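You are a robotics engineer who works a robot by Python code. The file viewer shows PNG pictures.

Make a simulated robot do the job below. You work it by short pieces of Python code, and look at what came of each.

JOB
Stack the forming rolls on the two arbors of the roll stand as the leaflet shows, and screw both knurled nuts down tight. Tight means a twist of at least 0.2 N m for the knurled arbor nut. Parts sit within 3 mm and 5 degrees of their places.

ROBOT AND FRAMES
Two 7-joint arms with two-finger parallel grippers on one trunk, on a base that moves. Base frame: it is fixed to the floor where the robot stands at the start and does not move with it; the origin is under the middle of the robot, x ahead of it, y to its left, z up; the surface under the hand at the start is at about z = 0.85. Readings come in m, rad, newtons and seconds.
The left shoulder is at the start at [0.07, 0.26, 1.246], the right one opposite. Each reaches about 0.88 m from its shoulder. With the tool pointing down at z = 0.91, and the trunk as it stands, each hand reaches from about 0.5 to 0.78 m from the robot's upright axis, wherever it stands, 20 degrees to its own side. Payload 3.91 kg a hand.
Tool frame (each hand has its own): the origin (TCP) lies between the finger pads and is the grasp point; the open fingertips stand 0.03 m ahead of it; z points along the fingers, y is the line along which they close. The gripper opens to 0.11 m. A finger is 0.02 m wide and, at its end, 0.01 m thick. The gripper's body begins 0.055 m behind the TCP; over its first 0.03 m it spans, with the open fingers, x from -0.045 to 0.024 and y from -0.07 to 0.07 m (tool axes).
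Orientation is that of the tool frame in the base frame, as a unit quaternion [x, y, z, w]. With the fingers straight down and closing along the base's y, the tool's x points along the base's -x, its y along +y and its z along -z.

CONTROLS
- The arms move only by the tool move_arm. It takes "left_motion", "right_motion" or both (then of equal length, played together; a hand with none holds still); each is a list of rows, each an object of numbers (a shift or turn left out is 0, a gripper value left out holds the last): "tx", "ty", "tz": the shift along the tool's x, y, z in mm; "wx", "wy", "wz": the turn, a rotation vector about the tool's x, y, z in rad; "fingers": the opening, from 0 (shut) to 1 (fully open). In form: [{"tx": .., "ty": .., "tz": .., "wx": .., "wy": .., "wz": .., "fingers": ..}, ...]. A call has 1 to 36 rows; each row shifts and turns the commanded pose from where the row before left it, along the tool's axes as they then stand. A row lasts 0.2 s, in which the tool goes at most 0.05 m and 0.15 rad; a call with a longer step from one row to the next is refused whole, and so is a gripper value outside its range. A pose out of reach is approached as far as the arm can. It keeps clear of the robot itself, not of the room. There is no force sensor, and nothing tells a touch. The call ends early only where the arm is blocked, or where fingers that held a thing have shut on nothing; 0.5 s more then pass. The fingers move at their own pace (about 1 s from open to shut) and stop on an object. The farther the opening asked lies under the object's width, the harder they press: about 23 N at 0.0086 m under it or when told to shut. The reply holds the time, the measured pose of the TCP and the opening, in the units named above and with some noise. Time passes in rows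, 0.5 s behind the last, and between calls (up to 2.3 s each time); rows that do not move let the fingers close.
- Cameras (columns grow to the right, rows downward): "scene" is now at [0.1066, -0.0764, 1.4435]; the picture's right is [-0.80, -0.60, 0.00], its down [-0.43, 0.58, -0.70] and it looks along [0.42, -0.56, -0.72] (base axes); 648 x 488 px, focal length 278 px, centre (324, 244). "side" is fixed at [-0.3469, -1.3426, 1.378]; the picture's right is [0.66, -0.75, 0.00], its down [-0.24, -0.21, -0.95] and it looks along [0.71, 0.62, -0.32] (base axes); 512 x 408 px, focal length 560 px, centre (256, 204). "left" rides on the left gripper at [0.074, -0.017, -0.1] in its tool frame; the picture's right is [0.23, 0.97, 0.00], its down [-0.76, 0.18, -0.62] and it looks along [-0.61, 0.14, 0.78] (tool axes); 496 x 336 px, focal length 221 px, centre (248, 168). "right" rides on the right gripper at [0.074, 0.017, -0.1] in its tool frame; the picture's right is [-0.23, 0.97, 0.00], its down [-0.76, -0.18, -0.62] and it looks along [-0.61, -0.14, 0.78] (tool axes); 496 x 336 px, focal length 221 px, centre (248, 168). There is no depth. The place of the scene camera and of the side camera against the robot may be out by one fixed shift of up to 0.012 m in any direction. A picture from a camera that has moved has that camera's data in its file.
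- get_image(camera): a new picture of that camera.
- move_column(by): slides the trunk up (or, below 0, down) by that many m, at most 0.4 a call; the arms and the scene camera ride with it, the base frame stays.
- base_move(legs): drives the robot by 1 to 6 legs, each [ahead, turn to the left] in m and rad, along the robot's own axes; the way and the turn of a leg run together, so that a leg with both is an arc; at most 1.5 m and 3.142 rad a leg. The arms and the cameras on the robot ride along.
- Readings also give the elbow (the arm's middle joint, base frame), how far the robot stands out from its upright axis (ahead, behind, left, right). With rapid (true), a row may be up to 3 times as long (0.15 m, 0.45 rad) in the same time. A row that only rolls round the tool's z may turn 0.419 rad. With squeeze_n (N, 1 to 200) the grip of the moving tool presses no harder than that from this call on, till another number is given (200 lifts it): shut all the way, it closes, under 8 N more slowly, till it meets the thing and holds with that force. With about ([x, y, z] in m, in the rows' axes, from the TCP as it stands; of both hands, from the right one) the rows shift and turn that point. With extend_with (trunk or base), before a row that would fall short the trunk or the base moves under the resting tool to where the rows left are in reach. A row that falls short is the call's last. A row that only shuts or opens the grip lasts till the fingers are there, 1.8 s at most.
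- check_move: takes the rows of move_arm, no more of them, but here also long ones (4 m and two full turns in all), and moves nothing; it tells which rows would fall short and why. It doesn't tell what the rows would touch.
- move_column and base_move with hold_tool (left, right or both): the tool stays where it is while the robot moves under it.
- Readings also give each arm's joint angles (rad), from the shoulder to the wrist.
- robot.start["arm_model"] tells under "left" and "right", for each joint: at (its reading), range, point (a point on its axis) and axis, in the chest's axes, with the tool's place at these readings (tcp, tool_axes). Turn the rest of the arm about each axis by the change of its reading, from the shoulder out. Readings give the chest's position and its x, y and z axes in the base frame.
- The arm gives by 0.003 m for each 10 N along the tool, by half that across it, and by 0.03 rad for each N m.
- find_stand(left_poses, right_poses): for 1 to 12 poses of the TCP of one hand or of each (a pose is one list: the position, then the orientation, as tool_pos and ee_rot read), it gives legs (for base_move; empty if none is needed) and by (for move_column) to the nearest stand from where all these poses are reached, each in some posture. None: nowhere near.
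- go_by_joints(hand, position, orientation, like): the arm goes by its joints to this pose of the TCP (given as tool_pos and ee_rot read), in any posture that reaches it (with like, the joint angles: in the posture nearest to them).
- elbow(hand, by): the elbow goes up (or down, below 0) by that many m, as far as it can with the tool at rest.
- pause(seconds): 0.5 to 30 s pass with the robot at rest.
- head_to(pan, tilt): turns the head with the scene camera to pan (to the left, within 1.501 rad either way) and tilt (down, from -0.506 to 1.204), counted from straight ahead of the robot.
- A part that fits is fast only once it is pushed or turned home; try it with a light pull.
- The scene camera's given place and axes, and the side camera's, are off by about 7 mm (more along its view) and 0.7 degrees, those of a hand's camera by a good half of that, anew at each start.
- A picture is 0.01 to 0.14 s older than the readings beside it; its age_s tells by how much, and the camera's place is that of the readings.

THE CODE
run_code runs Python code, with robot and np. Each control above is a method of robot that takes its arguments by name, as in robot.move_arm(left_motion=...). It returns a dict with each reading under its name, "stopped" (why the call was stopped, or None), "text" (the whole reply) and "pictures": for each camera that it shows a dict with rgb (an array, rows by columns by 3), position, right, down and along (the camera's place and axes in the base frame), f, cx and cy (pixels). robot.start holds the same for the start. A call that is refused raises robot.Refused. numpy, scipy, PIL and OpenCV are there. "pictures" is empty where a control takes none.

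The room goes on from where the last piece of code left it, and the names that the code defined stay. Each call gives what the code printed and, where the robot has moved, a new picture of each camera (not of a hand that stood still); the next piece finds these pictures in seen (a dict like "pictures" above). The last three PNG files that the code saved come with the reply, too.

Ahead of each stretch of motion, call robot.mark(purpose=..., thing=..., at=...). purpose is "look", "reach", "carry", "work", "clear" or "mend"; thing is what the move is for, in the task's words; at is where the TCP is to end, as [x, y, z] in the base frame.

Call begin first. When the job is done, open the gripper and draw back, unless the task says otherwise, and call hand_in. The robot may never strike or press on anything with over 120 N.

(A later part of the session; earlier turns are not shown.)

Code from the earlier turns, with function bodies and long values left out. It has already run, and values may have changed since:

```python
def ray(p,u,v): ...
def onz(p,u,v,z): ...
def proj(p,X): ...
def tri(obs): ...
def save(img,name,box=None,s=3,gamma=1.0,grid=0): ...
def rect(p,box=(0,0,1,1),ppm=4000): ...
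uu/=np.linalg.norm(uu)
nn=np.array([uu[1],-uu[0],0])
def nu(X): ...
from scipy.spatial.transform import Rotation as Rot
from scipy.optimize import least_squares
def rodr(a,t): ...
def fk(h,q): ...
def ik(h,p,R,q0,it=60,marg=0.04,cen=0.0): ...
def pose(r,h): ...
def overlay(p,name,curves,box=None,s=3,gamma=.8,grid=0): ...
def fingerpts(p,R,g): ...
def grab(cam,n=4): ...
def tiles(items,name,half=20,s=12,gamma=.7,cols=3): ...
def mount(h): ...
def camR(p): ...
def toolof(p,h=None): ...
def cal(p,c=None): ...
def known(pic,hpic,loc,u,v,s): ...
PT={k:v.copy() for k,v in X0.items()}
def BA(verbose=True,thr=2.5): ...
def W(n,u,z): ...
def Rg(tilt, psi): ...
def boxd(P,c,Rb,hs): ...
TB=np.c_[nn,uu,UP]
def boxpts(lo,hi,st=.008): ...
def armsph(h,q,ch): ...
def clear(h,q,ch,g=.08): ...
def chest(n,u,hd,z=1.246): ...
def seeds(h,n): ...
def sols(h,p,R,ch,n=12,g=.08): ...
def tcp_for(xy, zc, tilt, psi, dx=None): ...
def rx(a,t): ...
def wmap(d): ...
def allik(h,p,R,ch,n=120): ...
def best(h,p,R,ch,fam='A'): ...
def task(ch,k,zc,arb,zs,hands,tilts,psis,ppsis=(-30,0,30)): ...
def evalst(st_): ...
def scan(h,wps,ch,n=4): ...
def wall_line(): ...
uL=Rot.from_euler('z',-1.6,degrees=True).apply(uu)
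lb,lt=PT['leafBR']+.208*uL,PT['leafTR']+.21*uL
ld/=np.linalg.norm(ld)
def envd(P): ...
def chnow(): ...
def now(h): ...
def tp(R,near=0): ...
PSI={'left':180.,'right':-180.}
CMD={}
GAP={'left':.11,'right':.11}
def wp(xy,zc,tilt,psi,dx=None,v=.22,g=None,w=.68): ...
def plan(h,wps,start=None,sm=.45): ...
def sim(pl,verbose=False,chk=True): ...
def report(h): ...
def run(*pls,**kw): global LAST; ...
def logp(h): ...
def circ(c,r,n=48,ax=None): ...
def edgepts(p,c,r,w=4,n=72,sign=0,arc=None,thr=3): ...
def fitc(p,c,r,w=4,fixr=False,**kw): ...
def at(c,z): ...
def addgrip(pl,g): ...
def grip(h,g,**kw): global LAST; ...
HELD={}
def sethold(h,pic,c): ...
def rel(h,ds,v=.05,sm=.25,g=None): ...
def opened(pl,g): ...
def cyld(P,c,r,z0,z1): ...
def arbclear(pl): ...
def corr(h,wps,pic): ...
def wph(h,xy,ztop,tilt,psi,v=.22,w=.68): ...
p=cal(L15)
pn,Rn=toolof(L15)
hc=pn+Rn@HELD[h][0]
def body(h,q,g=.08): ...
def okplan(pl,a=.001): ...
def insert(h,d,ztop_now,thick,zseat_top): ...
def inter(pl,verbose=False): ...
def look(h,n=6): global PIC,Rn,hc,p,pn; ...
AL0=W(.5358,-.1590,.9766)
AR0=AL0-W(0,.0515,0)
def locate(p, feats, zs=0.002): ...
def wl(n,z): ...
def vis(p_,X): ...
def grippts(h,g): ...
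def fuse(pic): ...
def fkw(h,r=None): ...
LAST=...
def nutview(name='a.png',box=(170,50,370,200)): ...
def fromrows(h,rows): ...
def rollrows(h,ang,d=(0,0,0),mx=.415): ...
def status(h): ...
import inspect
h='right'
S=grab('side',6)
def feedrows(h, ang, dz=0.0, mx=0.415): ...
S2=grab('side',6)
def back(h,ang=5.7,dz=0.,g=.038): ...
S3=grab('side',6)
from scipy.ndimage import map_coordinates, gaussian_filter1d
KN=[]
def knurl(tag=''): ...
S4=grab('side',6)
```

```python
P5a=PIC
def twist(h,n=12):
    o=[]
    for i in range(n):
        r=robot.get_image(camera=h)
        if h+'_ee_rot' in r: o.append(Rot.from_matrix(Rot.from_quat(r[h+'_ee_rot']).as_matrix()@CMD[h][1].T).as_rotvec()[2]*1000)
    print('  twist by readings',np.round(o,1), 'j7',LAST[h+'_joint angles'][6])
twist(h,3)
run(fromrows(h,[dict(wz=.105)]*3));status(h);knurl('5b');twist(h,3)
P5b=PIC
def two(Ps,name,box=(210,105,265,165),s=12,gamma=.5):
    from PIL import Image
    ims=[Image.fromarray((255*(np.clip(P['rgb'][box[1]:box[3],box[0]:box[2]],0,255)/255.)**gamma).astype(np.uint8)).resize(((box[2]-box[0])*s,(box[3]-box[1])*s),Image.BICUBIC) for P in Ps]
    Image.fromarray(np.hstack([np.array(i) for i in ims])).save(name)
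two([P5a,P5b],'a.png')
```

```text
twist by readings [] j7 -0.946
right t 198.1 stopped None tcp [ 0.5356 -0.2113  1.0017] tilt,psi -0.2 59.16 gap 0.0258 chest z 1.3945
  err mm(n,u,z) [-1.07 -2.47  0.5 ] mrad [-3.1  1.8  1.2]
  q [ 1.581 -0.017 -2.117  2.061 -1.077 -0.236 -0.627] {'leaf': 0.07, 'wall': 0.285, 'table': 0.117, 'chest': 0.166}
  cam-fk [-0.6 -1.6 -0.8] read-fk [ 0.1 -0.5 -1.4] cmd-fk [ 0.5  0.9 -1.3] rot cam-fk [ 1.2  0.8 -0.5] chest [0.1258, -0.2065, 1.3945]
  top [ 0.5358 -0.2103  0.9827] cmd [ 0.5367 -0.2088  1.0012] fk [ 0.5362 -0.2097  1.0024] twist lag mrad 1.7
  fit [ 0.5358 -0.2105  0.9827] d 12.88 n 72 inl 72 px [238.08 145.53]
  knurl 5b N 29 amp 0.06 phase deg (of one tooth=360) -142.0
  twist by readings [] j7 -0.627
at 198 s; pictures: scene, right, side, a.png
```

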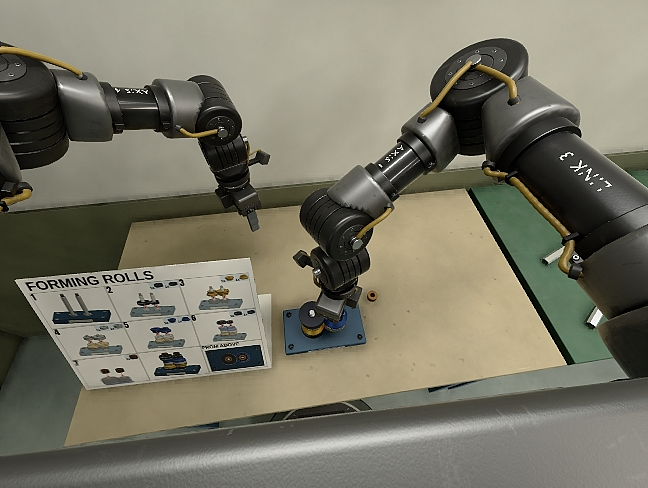

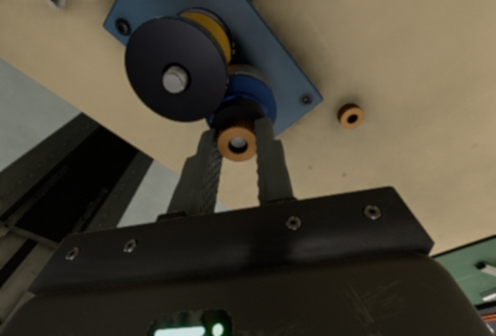

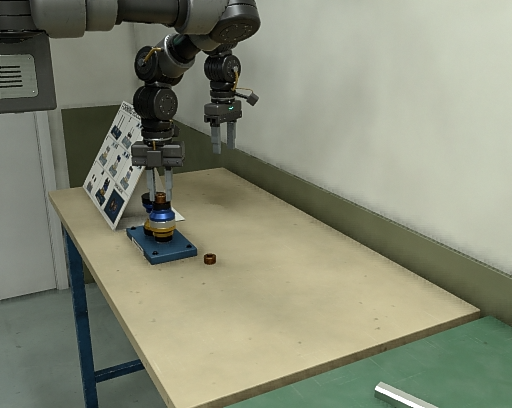

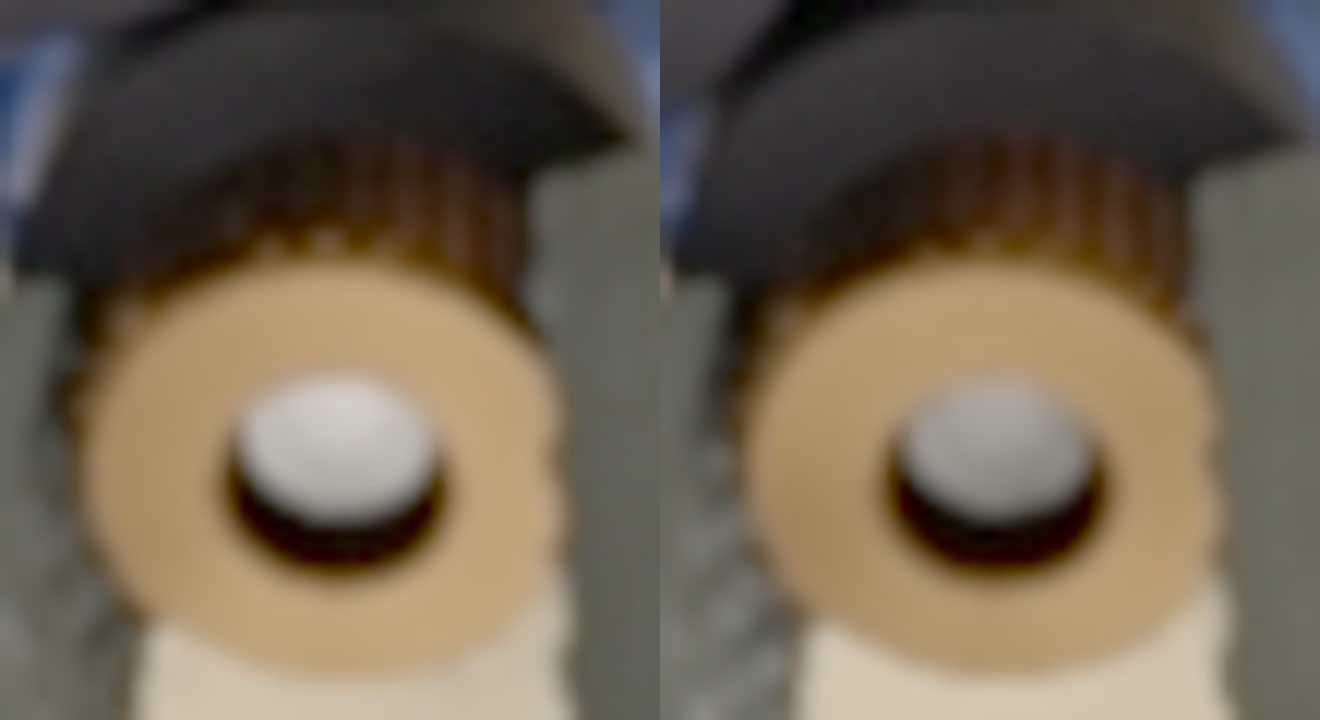

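```python
run(fromrows(h,feedrows(h,3.485,.0006)));status(h);knurl('end5');nutview('a.png');P5c=PIC
```

```text
right t 200.6 stopped None tcp [ 0.5365 -0.2102  1.0012] tilt,psi 0.22 -140.08 gap 0.0258 chest z 1.395
  err mm(n,u,z) [-0.14 -1.45  0.68] mrad [-3.6  2.   8.7]
  q [ 1.477  0.038 -1.981  2.046 -1.241 -0.267  2.817] {'leaf': 0.105, 'wall': 0.287, 'table': 0.116, 'chest': 0.167}
  cam-fk [-0.2 -0.7 -0.2] read-fk [0.6 0.  1.7] cmd-fk [-0.1  0.7 -0.9] rot cam-fk [-1.2  0.3 -1.3] chest [0.126, -0.2058, 1.395]
  top [ 0.5367 -0.2103  0.9828] cmd [ 0.5367 -0.2088  1.0006] fk [ 0.5367 -0.2095  1.0015] twist lag mrad 10.0
  fit [ 0.5364 -0.2106  0.9828] d 12.55 n 72 inl 64 px [237.63 144.93]
  knurl end5 N 28 amp 0.0656 phase deg (of one tooth=360) -49.0
  fit [ 0.5364 -0.2106  0.9828] d 12.55 n 72 inl 64 px [237.63 144.93]
  nut in hand [ 0.6  -0.27 19.28]
at 201 s; pictures: scene, right, side, a.png
```

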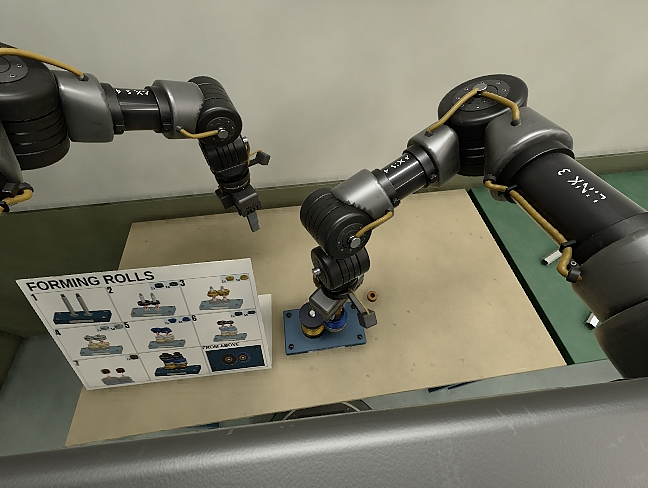

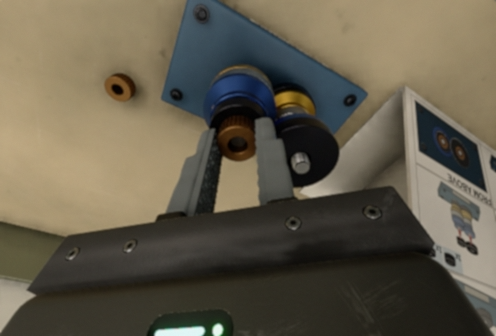

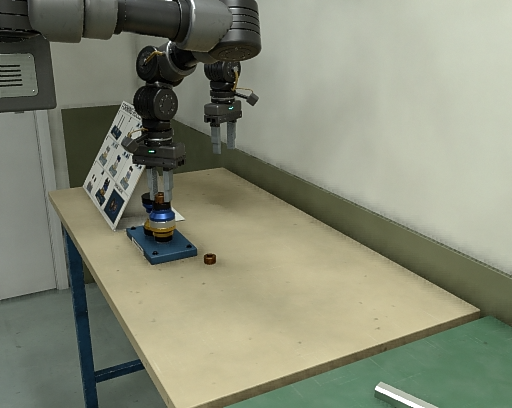

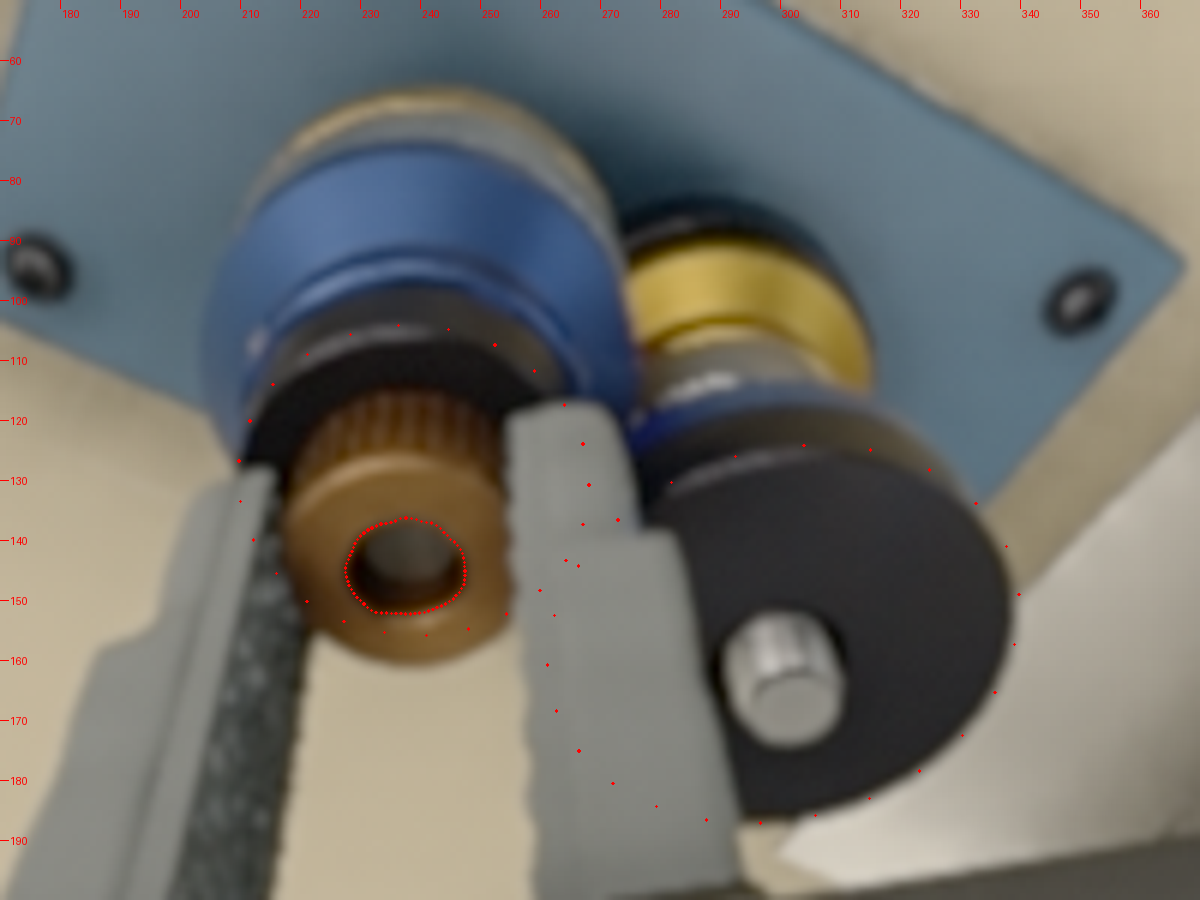

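```python
print([l for l in LAST['text'].split('\n') if 'allow' in l])
run(fromrows(h,[dict(wz=.0525)]*2));status(h);knurl('5d');P5d=PIC;two([P5c,P5d],'a.png')
```

```text
["right joints allow a turn about the tool's z of: [0.175, -5.934]"]
right t 201.4 stopped None tcp [ 0.5363 -0.2104  1.0023] tilt,psi 0.18 -146.37 gap 0.0258 chest z 1.395
  err mm(n,u,z) [-0.39 -1.56  1.72] mrad [-2.5  2.1  4. ]
  q [ 1.47   0.04  -1.974  2.047 -1.253 -0.271  2.927] {'leaf': 0.102, 'wall': 0.287, 'table': 0.116, 'chest': 0.166}
  cam-fk [ 0.  -0.2  1.2] read-fk [0.8 0.4 2.1] cmd-fk [ 0.4  1.4 -0.5] rot cam-fk [ 2.3  0.3 -2.5] chest [0.1262, -0.206, 1.395]
  top [ 0.5363 -0.2107  0.9829] cmd [ 0.5367 -0.2088  1.0006] fk [ 0.5363 -0.2102  1.0011] twist lag mrad 6.5
  fit [ 0.5363 -0.2108  0.9829] d 12.39 n 72 inl 72 px [237.79 145.36]
  knurl 5d N 28 amp 0.0652 phase deg (of one tooth=360) 131.0
at 201 s; pictures: scene, right, side, a.png
```

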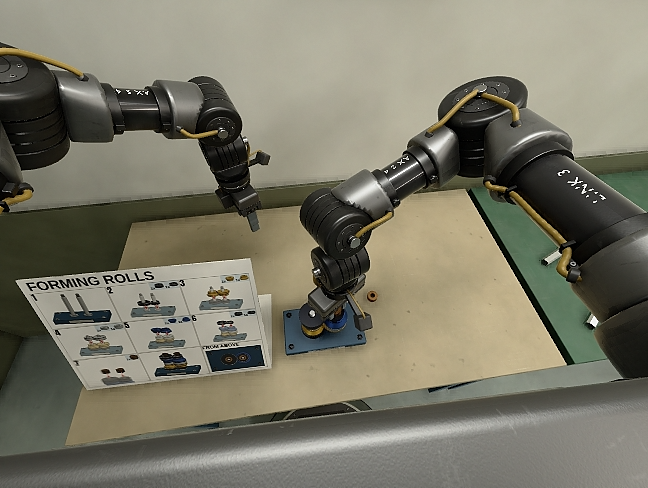

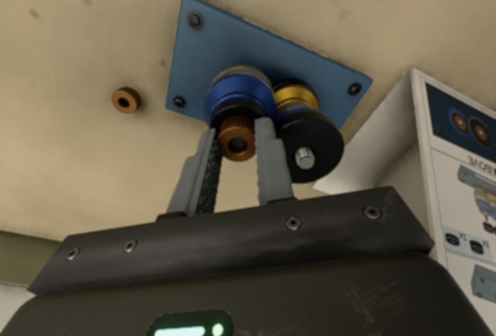

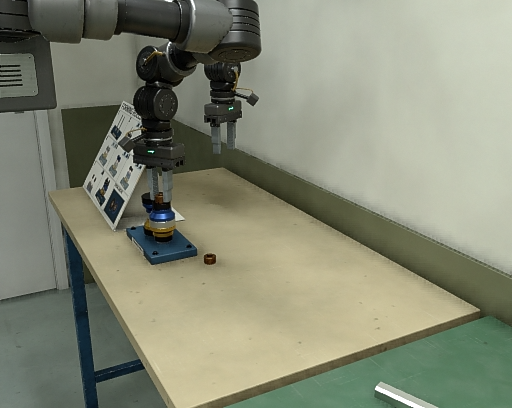

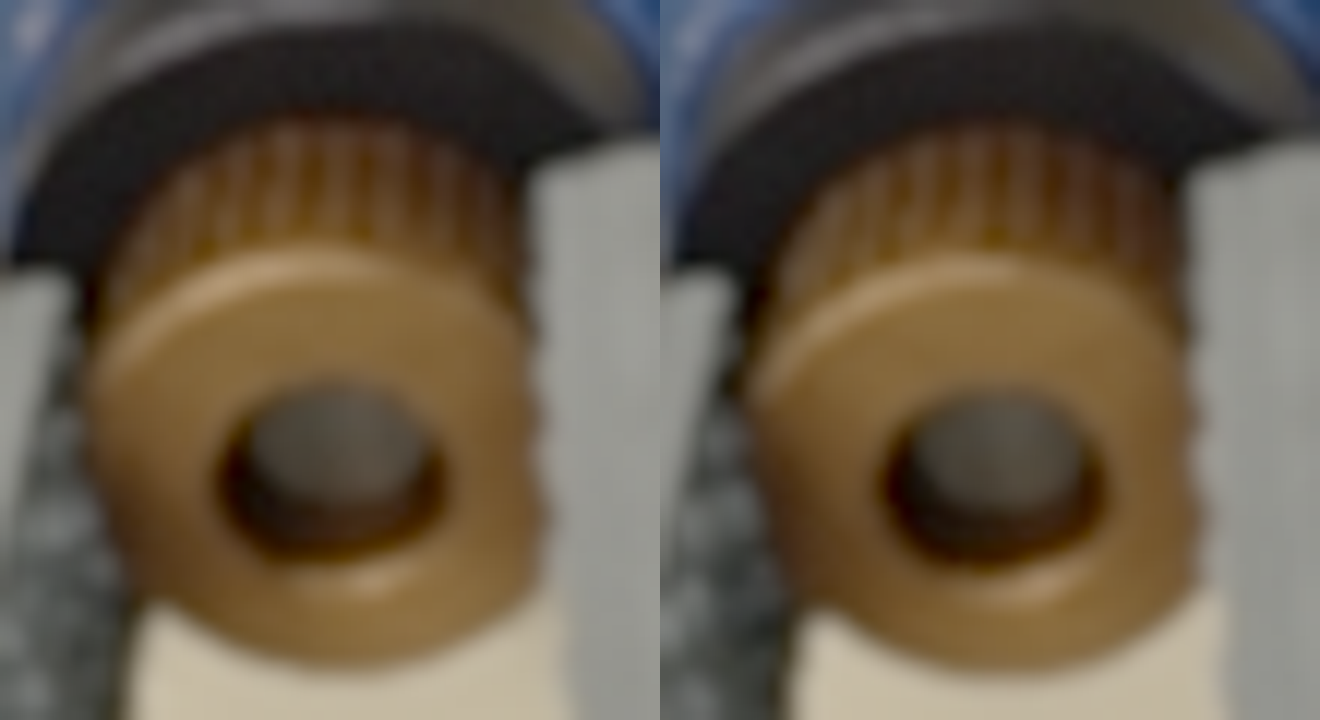

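```python
import linecache
src=grip.__code__.co_filename;print(src, two.__code__.co_filename)
mine=[k for k in linecache.cache if k[:4]==src[:4] and k.startswith('<')]
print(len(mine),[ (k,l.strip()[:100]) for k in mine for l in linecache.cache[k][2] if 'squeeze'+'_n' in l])
print([l for l in LAST['text'].split('\n') if 'squeeze' in l])
for P_ in (P5a,P5b,P5c,P5d):
    p_=cal(P_);c,r,E=fitc(p_,at(PT['nut1'],.865),.0062,3);c,r,E=fitc(p_,c,.0062,2)
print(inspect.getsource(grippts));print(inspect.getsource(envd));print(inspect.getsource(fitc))
```

```text
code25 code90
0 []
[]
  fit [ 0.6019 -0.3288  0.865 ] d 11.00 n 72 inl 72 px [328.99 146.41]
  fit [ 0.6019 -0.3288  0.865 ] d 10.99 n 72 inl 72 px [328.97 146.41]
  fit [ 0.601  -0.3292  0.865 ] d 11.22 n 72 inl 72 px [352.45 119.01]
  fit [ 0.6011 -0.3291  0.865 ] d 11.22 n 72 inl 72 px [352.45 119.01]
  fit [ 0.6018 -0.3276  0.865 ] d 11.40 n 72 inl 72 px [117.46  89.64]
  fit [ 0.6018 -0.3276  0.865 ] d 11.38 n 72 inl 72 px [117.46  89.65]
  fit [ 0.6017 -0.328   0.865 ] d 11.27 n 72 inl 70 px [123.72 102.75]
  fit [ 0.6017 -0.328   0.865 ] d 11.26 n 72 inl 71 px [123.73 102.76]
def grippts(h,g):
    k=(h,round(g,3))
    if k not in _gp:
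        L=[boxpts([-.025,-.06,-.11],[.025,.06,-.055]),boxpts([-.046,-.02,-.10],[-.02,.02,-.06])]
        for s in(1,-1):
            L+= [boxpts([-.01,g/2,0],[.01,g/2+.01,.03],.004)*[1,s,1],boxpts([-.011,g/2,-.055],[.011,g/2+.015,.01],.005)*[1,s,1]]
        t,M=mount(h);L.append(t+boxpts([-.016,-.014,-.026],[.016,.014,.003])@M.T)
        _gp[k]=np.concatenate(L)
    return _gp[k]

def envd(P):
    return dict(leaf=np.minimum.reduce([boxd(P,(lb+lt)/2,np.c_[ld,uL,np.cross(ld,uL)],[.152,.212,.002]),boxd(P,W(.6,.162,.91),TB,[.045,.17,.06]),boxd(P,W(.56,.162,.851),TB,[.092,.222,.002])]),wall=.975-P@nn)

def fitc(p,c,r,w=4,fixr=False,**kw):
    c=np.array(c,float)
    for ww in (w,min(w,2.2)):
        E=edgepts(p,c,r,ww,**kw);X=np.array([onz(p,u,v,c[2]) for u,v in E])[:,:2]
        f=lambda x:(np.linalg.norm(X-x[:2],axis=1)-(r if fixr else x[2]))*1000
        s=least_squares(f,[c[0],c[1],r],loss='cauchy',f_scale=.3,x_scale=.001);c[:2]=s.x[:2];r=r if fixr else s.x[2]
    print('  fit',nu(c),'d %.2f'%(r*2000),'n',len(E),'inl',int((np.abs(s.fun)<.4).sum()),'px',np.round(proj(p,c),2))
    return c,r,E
at 201 s; pictures: none, as the robot has not moved
```

```python
import re
mine=[k for k in linecache.cache if re.fullmatch(r'code\d+',k)]
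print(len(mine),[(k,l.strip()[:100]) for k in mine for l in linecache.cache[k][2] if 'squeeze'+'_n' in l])
N1=W(.6016,-.3284,.865)
def stackclear(pl,skip=0):
    o=[]
    for p1,R1,g1 in pl['poses'][skip:]:
        G=np.vstack([grippts(pl['h'],pl.get('gap') or max(g1,.02)),boxpts([-.045,-.07,-.085],[.024,.07,-.055])]);G=p1+G@R1.T
        o.append(min(cyld(G,AR0,.013,.96,.983).min(),cyld(G,AR0,.031,.87,.9672).min(),cyld(G,AL0,.031,.87,.9672).min(),cyld(G,AL0,.007,.87,.977).min()))
    print('stack clearance',np.round(np.array(o)*1000).astype(int));return min(o)
p0=CMD[h][0];g0=GAP[h];GAP[h]=.046
for ps in(-20,5,20,40):
    pl=plan(h,[dict(p=p0+[0,0,.032],t=0,s=PSI[h]+14,v=.1,g=None,w=.72),dict(wp(N1-W(.008,-.014,0),.995,0,ps-85),w=.72),dict(wp(N1,.887,0,ps),w=.72)],start=CMD[h])
    print(ps);sim(pl);stackclear(pl);print(inter(pl))
    stackclear(dict(h=h,poses=[(*tcp_for(N1,.854,0,ps),.046)]))
GAP[h]=g0
```

```text
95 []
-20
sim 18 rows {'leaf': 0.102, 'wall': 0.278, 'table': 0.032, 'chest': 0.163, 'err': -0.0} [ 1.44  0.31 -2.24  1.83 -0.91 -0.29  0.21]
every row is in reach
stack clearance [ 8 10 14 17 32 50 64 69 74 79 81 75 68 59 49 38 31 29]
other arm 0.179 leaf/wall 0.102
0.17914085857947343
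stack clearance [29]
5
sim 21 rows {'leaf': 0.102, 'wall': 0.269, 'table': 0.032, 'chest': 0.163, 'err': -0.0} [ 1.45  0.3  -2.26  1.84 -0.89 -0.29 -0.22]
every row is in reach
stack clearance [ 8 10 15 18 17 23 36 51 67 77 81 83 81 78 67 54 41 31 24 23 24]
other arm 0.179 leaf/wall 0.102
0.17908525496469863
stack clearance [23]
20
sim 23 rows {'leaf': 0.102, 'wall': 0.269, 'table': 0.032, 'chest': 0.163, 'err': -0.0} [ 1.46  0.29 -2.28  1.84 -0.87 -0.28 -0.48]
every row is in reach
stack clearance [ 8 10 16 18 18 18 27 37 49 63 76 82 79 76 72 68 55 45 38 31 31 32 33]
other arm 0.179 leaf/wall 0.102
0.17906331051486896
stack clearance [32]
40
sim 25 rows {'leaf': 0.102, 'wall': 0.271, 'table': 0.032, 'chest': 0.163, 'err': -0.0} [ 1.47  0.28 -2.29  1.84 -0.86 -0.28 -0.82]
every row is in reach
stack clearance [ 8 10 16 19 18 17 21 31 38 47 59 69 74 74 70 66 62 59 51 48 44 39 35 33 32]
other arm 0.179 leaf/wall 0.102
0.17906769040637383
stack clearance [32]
at 201 s; pictures: scene, side
```

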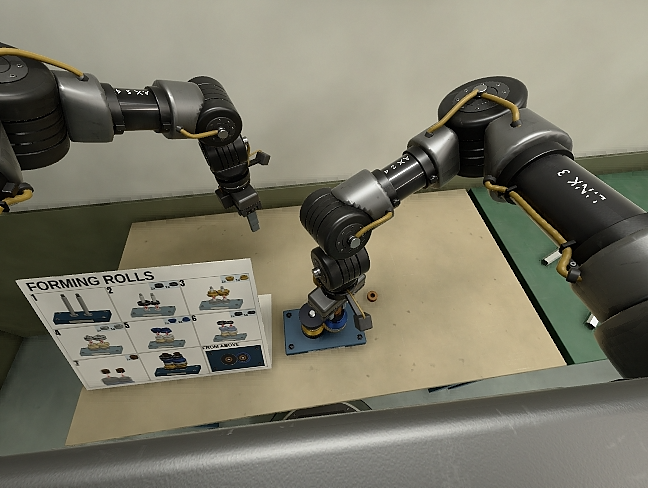

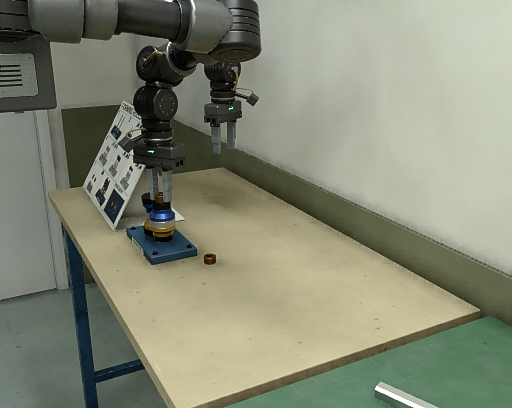

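```python
import cv2
def spring(Pa,Pb):
    # small motion of the hand between two hand-camera pictures, from the flow of table and stand features
    A,B=[cv2.resize(np.clip(P['rgb'].mean(2),0,255).astype(np.uint8),None,fx=2,fy=2,interpolation=cv2.INTER_CUBIC) for P in(Pa,Pb)]
    pa=cal(Pa);t0,R0=toolof(Pa);m=np.zeros(A.shape,np.uint8);m[:370]=255;m[60:,350:720]=0
    # leave out the leaflet
    F=cv2.goodFeaturesToTrack(A,200,.002,10,mask=m,blockSize=9);G,st,_=cv2.calcOpticalFlowPyrLK(A,B,F,None,winSize=(31,31),maxLevel=2)
    F=F[st[:,0]==1,0]/2;G=G[st[:,0]==1,0]/2;X=np.array([onz(pa,u,v,.86) for u,v in F]);k=(X@uu<-.08)&(X@nn>.47)&(X@uu>-.5);F,G,X=F[k],G[k],X[k]
    Xn=np.array([AL0,at(AR0,.982)]);Fn=np.array([proj(pa,x) for x in Xn],np.float32).reshape(-1,1,2);Gn,_,_=cv2.calcOpticalFlowPyrLK(A,B,Fn*2,None,winSize=(51,51),maxLevel=1)
    X=np.vstack([X,Xn,Xn,Xn]);D=np.vstack([G-F]+[(Gn/2-Fn)[:,0]]*3);U0=np.array([proj(pa,x) for x in X])
    f=lambda x:(np.array([proj(pa,t0+Rot.from_rotvec(-x[3:]/1e3).apply(q-t0-x[:3]/1e3)) for q in X])-U0-D).ravel()
    s=least_squares(f,np.zeros(6),loss='cauchy',f_scale=.08);print('  hand moved mm',np.round(TB.T@s.x[:3],2),'mrad',np.round(TB.T@s.x[3:],1),'n',len(X),'med res',round(np.median(abs(s.fun)),3))
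look(h,8);Pa=PIC;qa=np.array(LAST[h+'_joint angles'])
robot.mark(purpose='clear',thing='knurled arbor nut',at=[float(x) for x in CMD[h][0]])
grip(h,.046);status(h);Pb=PIC;knurl('open');spring(Pa,Pb);print(np.array(LAST[h+'_joint angles'])-qa);two([Pa,Pb],'a.png')
```

```text
right t 201.9 stopped None tcp [ 0.5363 -0.2102  1.0021] tilt,psi 0.2 -146.42 gap 0.0457 chest z 1.395
  err mm(n,u,z) [-0.38 -1.41  1.5 ] mrad [-2.5  2.5  3.1]
  q [ 1.47   0.04  -1.974  2.046 -1.253 -0.271  2.927] {'leaf': 0.101, 'wall': 0.287, 'table': 0.116, 'chest': 0.167}
  cam-fk [-0.3 -0.1  1. ] read-fk [0.4 0.5 2. ] cmd-fk [ 0.1  1.3 -0.5] rot cam-fk [ 2.7  0.9 -2.5] chest [0.1261, -0.2056, 1.395]
  top [ 0.5364 -0.2106  0.9828] cmd [ 0.5367 -0.2088  1.0006] fk [ 0.5366 -0.2101  1.001 ] twist lag mrad 5.6
  fit [ 0.5367 -0.2108  0.9828] d 12.39 n 72 inl 65 px [237.53 145.68]
  knurl open N 28 amp 0.0669 phase deg (of one tooth=360) 143.0
  hand moved mm [ 0.2   0.12 -0.41] mrad [-0.4  1.3 -3.1] n 73 med res 0.101
[ 0.     0.     0.    -0.001  0.     0.     0.   ]
at 202 s; pictures: scene, right, side, a.png
```

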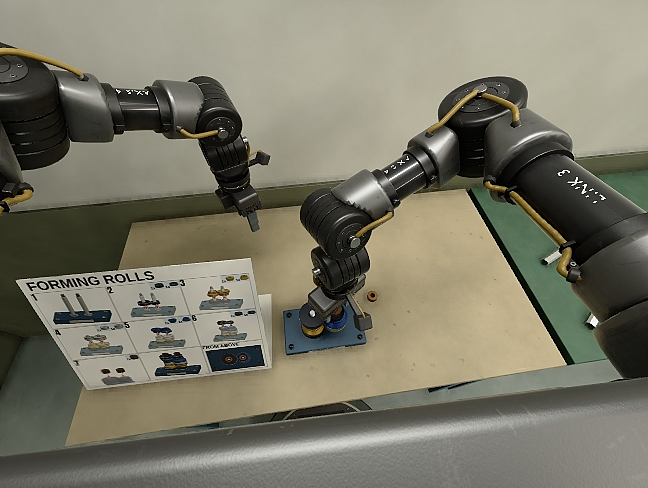

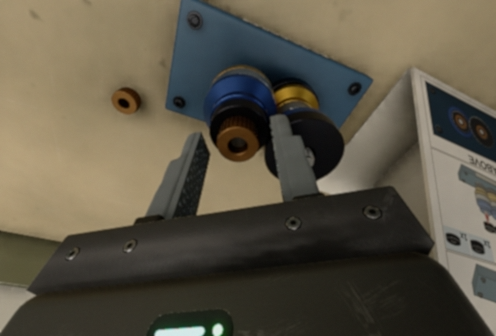

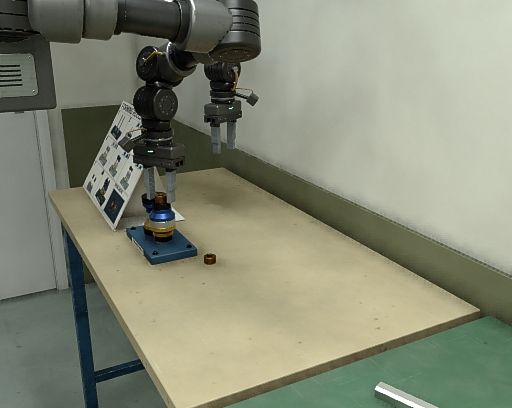

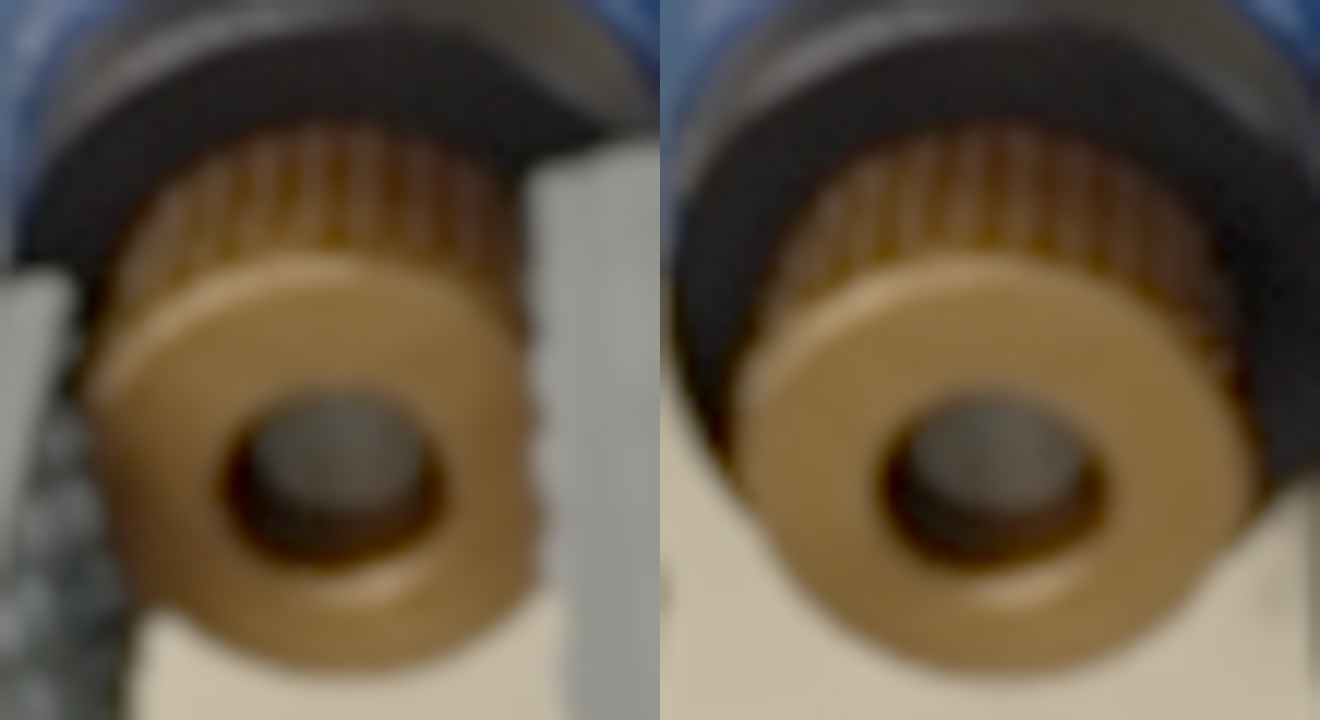

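```python
HN=HELD.pop(h)
p0=CMD[h][0];off=W(.0005,.0015,0)
pl=plan(h,[dict(p=p0+[0,0,.032],t=0,s=PSI[h]+14,v=.1,g=None,w=.72),dict(wp(N1-W(.008,-.014,0),.995,0,20-85),w=.72),dict(wp(N1+off,.887,0,20),w=.72)],start=CMD[h])
robot.mark(purpose='reach',thing='knurled arbor nut',at=[float(x) for x in tcp_for(N1,.854,0,20)[0]])
run(pl);look(h)
c,r,E=fitc(p,N1,.006,3);c,r,E=fitc(p,c,.006,2);c2,r2,E2=fitc(p,c,.0125,2)
print('tool',nu(pn),'nut in tool',np.round(Rn.T@(c-pn)*1000,2))
overlay(p,'a.png',[E,circ(c,.013,24),circ(at(c,.85),.013,24)],(170,50,320,200),6,gamma=.8,grid=10)
```

```text
right t 207.0 stopped None tcp [ 0.6018 -0.3288  0.917 ] tilt,psi -0.09 20.41 gap 0.0457 chest z 1.3945
  err mm(n,u,z) [-0.33 -1.88  0.05] mrad [1.3 2.1 7.1]
  q [ 1.403  0.332 -2.169  1.826 -0.967 -0.307 -0.52 ] {'leaf': 0.212, 'wall': 0.268, 'table': 0.032, 'chest': 0.233}
  fit [ 0.6008 -0.329   0.865 ] d 11.94 n 72 inl 72 px [240.64 122.08]
  fit [ 0.6008 -0.329   0.865 ] d 11.93 n 72 inl 72 px [240.64 122.08]
  fit [ 0.6009 -0.3288  0.865 ] d 26.65 n 72 inl 62 px [240.44 121.93]
tool [ 0.6014 -0.3283  0.9179] nut in tool [-0.67  0.52 52.92]
at 207 s; pictures: scene, right, side, a.png
```

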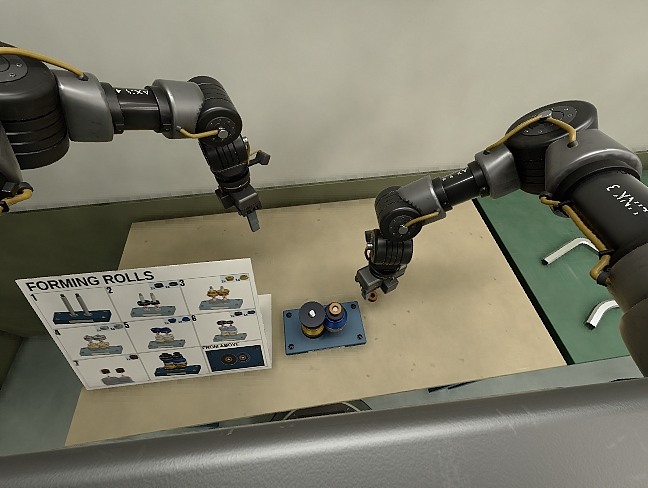

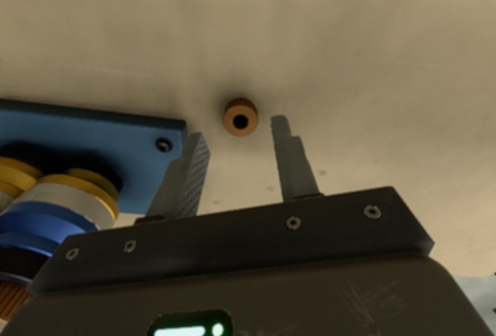

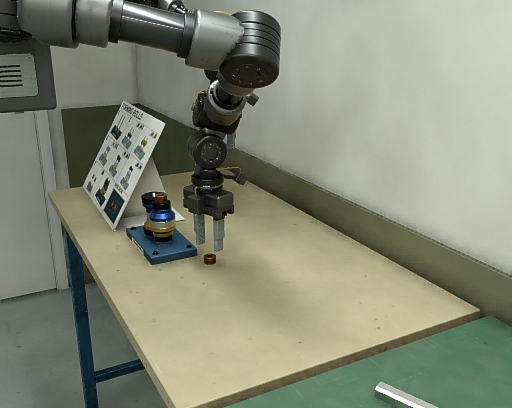

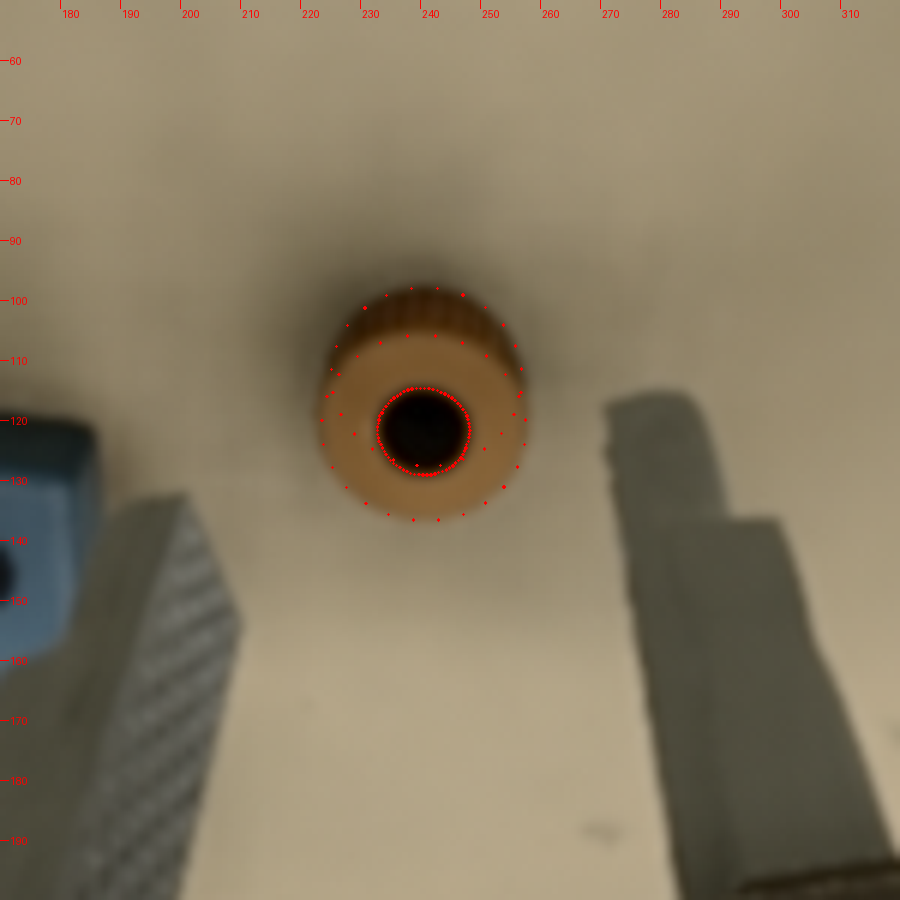

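```python
N1=c.copy()
pl=plan(h,corr(h,[wp(N1,.8545,0,20,v=.08,g=.040)],PIC),start=CMD[h],sm=.25);print(nu(pl['poses'][-1][0]))
run(pl);look(h);c,r,E=fitc(p,N1,.006,3);d=Rn.T@(c-pn)*1000;print('tool',nu(pn),'nut in tool',np.round(d,2))
if abs(d[0])<2.5 and abs(d[1])<3 and 16.5<d[2]<22:
    grip(h,.015);look(h);c,r,E=fitc(p,c,.006,2.5);sethold(h,PIC,c)
overlay(p,'a.png',[E,circ(c,.013,24),circ(at(c,.85),.013,24)],(170,50,320,200),6,gamma=.8,grid=10)
```

```text
[ 0.6015 -0.3276  0.8836]
right t 208.5 stopped None tcp [ 0.6011 -0.3297  0.8832] tilt,psi -0.14 20.48 gap 0.0405 chest z 1.3945
  err mm(n,u,z) [-0.37 -2.09 -0.38] mrad [0.7 2.8 8.3]
  q [ 1.332  0.319 -2.185  1.735 -0.916 -0.326 -0.59 ] {'leaf': 0.216, 'wall': 0.269, 'table': -0.002, 'chest': 0.227}
  fit [ 0.601  -0.3289  0.865 ] d 12.25 n 72 inl 72 px [238.2  145.87]
tool [ 0.6011 -0.3289  0.884 ] nut in tool [-0.02 -0.05 19.04]
right t 209.3 stopped None tcp [ 0.6012 -0.3299  0.883 ] tilt,psi -0.13 20.46 gap 0.0259 chest z 1.3945
  err mm(n,u,z) [-0.26 -2.34 -0.58] mrad [0.8 2.8 8.1]
  q [ 1.332  0.319 -2.185  1.735 -0.916 -0.326 -0.59 ] {'leaf': 0.216, 'wall': 0.269, 'table': -0.002, 'chest': 0.227}
  fit [ 0.601  -0.3291  0.865 ] d 12.33 n 72 inl 71 px [238.36 146.09]
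held [-0.14  0.04 18.93] [-0.002 -0.002 -1.   ]
at 209 s; pictures: scene, right, side, a.png
```

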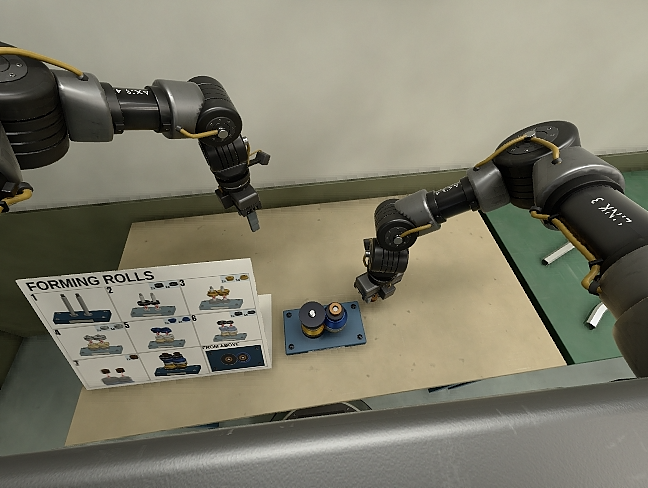

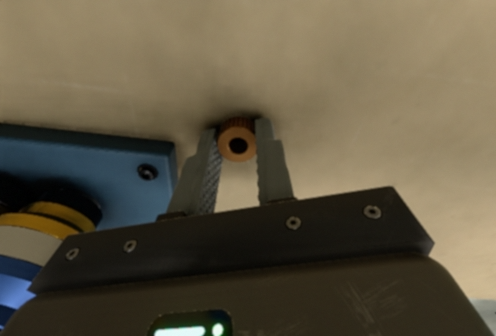

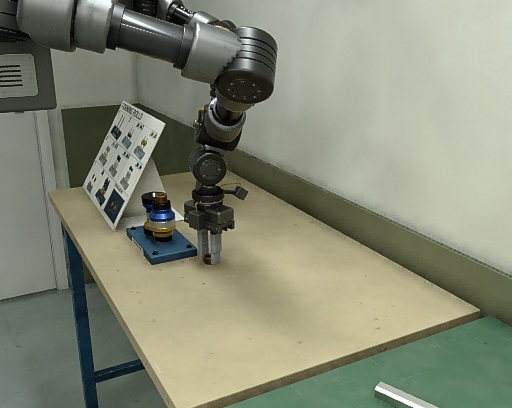

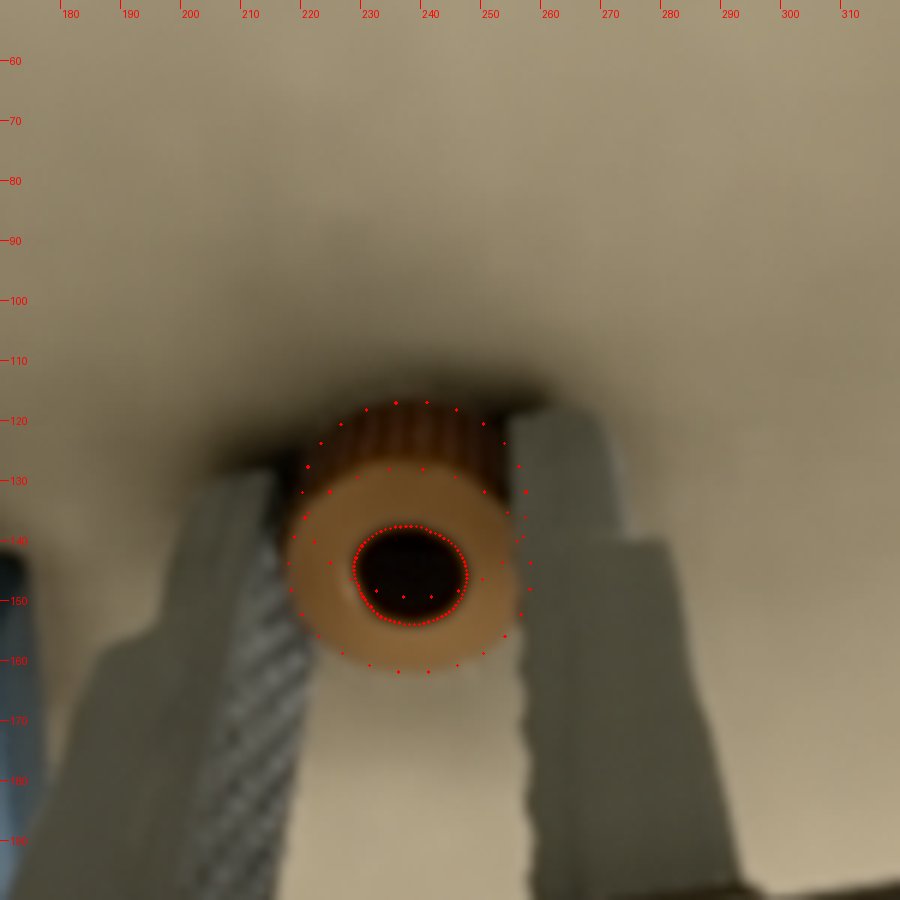

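```python
off=W(.0005,.0015,0)
def woff(w): return dict(w,p=w['p']+off)
pl=plan(h,[woff(wph(h,N1,.90,0,30,v=.1,w=.72)),woff(wph(h,N1+W(-.006,.012,0),1.012,0,92,w=.72)),woff(wph(h,AR0,1.02,0,150,w=.72)),woff(wph(h,AL0,1.012,0,178,w=.72)),woff(wph(h,AL0,.999,0,186,v=.05,w=.72))],start=CMD[h]);pl['gap']=.026
ck=sim(pl);stackclear(pl);inter(pl)
pe=pl['poses'][-1][0]
for z in(1.012,1.0):
    print(z,[(s,int(envd(at(pe,z)+grippts(h,.04)@Rg(0,s).T)['leaf'].min()*1000)) for s in range(190,-160,-15)])
print('leaflet',nu(lb),nu(lt),ld,uL)
Lc=np.array([(lb+lt)/2+a*.152*ld+b*.212*uL for a in np.linspace(-1,1,15) for b in(-1,1)]+[(lb+lt)/2+a*.152*ld+b*.212*uL for b in np.linspace(-1,1,15) for a in(-1,1)])
print([nu(x) for x in Lc[:30] if nu(x)[1]<0])
```

```text
sim 24 rows {'leaf': 0.048, 'wall': 0.269, 'table': 0.003, 'chest': 0.159, 'err': -0.0} [ 1.69 -0.19 -2.17  1.99 -0.95 -0.12 -2.76]
every row is in reach
stack clearance [32 33 33 37 44 55 66 68 71 73 72 64 54 45 35 25 25 25 24 21 20 19 14 12]
other arm 0.160 leaf/wall 0.048
1.012 [(190, 47), (175, 46), (160, 50), (145, 47), (130, 46), (115, 54), (100, 41), (85, 26), (70, 23), (55, 23), (40, 43), (25, 55), (10, 47), (-5, 46), (-20, 50), (-35, 47), (-50, 46), (-65, 54), (-80, 62), (-95, 61), (-110, 65), (-125, 62), (-140, 61), (-155, 55)]
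1.0 [(190, 44), (175, 45), (160, 48), (145, 44), (130, 45), (115, 53), (100, 36), (85, 21), (70, 19), (55, 21), (40, 42), (25, 51), (10, 44), (-5, 45), (-20, 48), (-35, 44), (-50, 45), (-65, 54), (-80, 59), (-95, 60), (-110, 63), (-125, 59), (-140, 59), (-155, 51)]
leaflet [0.4656 0.1601 0.8517] [0.6145 0.1565 1.113 ] [ 0.45708291 -0.19010922  0.86886921] [0.38402666 0.923322   0.        ]
[array([ 0.4589, -0.0515,  0.8503]), array([ 0.4696, -0.0518,  0.8691]), array([ 0.4804, -0.0521,  0.888 ]), array([ 0.4911, -0.0524,  0.9069]), array([ 0.5019, -0.0527,  0.9257]), array([ 0.5126, -0.053 ,  0.9446]), array([ 0.5234, -0.0533,  0.9635]), array([ 0.5341, -0.0536,  0.9823]), array([ 0.5449, -0.0539,  1.0012]), array([ 0.5556, -0.0542,  1.0201]), array([ 0.5664, -0.0545,  1.0389]), array([ 0.5771, -0.0548,  1.0578]), array([ 0.5878, -0.0551,  1.0767]), array([ 0.5986, -0.0554,  1.0955]), array([ 0.6093, -0.0557,  1.1144])]
at 209 s; pictures: scene, side
```

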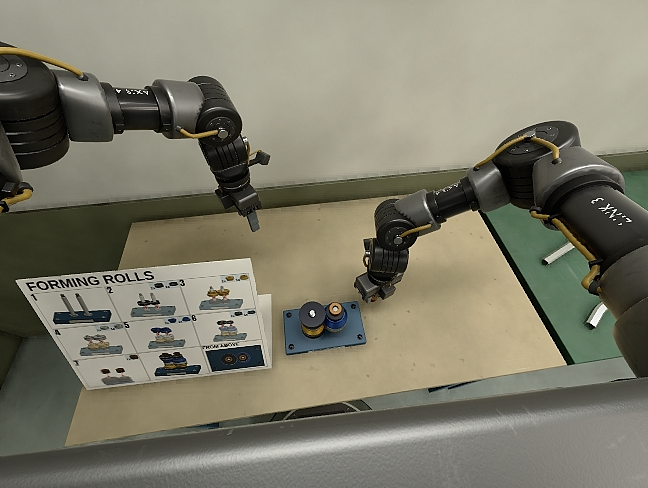

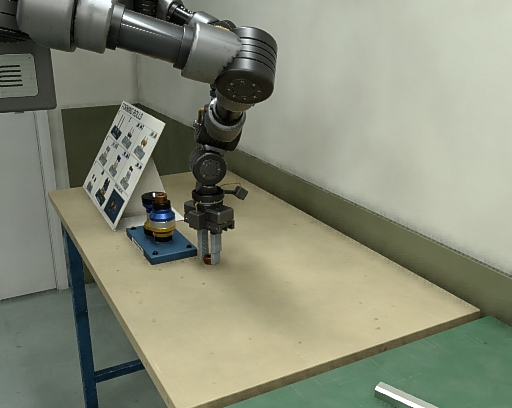

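```python
SC=grab('scene',4);SS=grab('side',4)
t_,M_=mount(h);cb=np.array([[x,y,z] for x in(-.016,.016) for y in(-.014,.014) for z in(-.026,.003)]);CB=pn+(t_+cb@M_.T)@Rn.T
overlay(cal(SC),'a.png',[Lc,(CB,(0,255,0)),AL0],(220,220,420,380),6,gamma=.6,grid=20)
overlay(cal(SS),'b.png',[Lc,(CB,(0,255,0)),AL0],(80,90,270,250),6,gamma=.6,grid=20)
overlay(cal(P5d),'c.png',[Lc[Lc@uu<.1],AL0],(250,0,496,250),4,gamma=.8,grid=20)
```

```text
at 209 s; pictures: a.png, b.png, c.png
```

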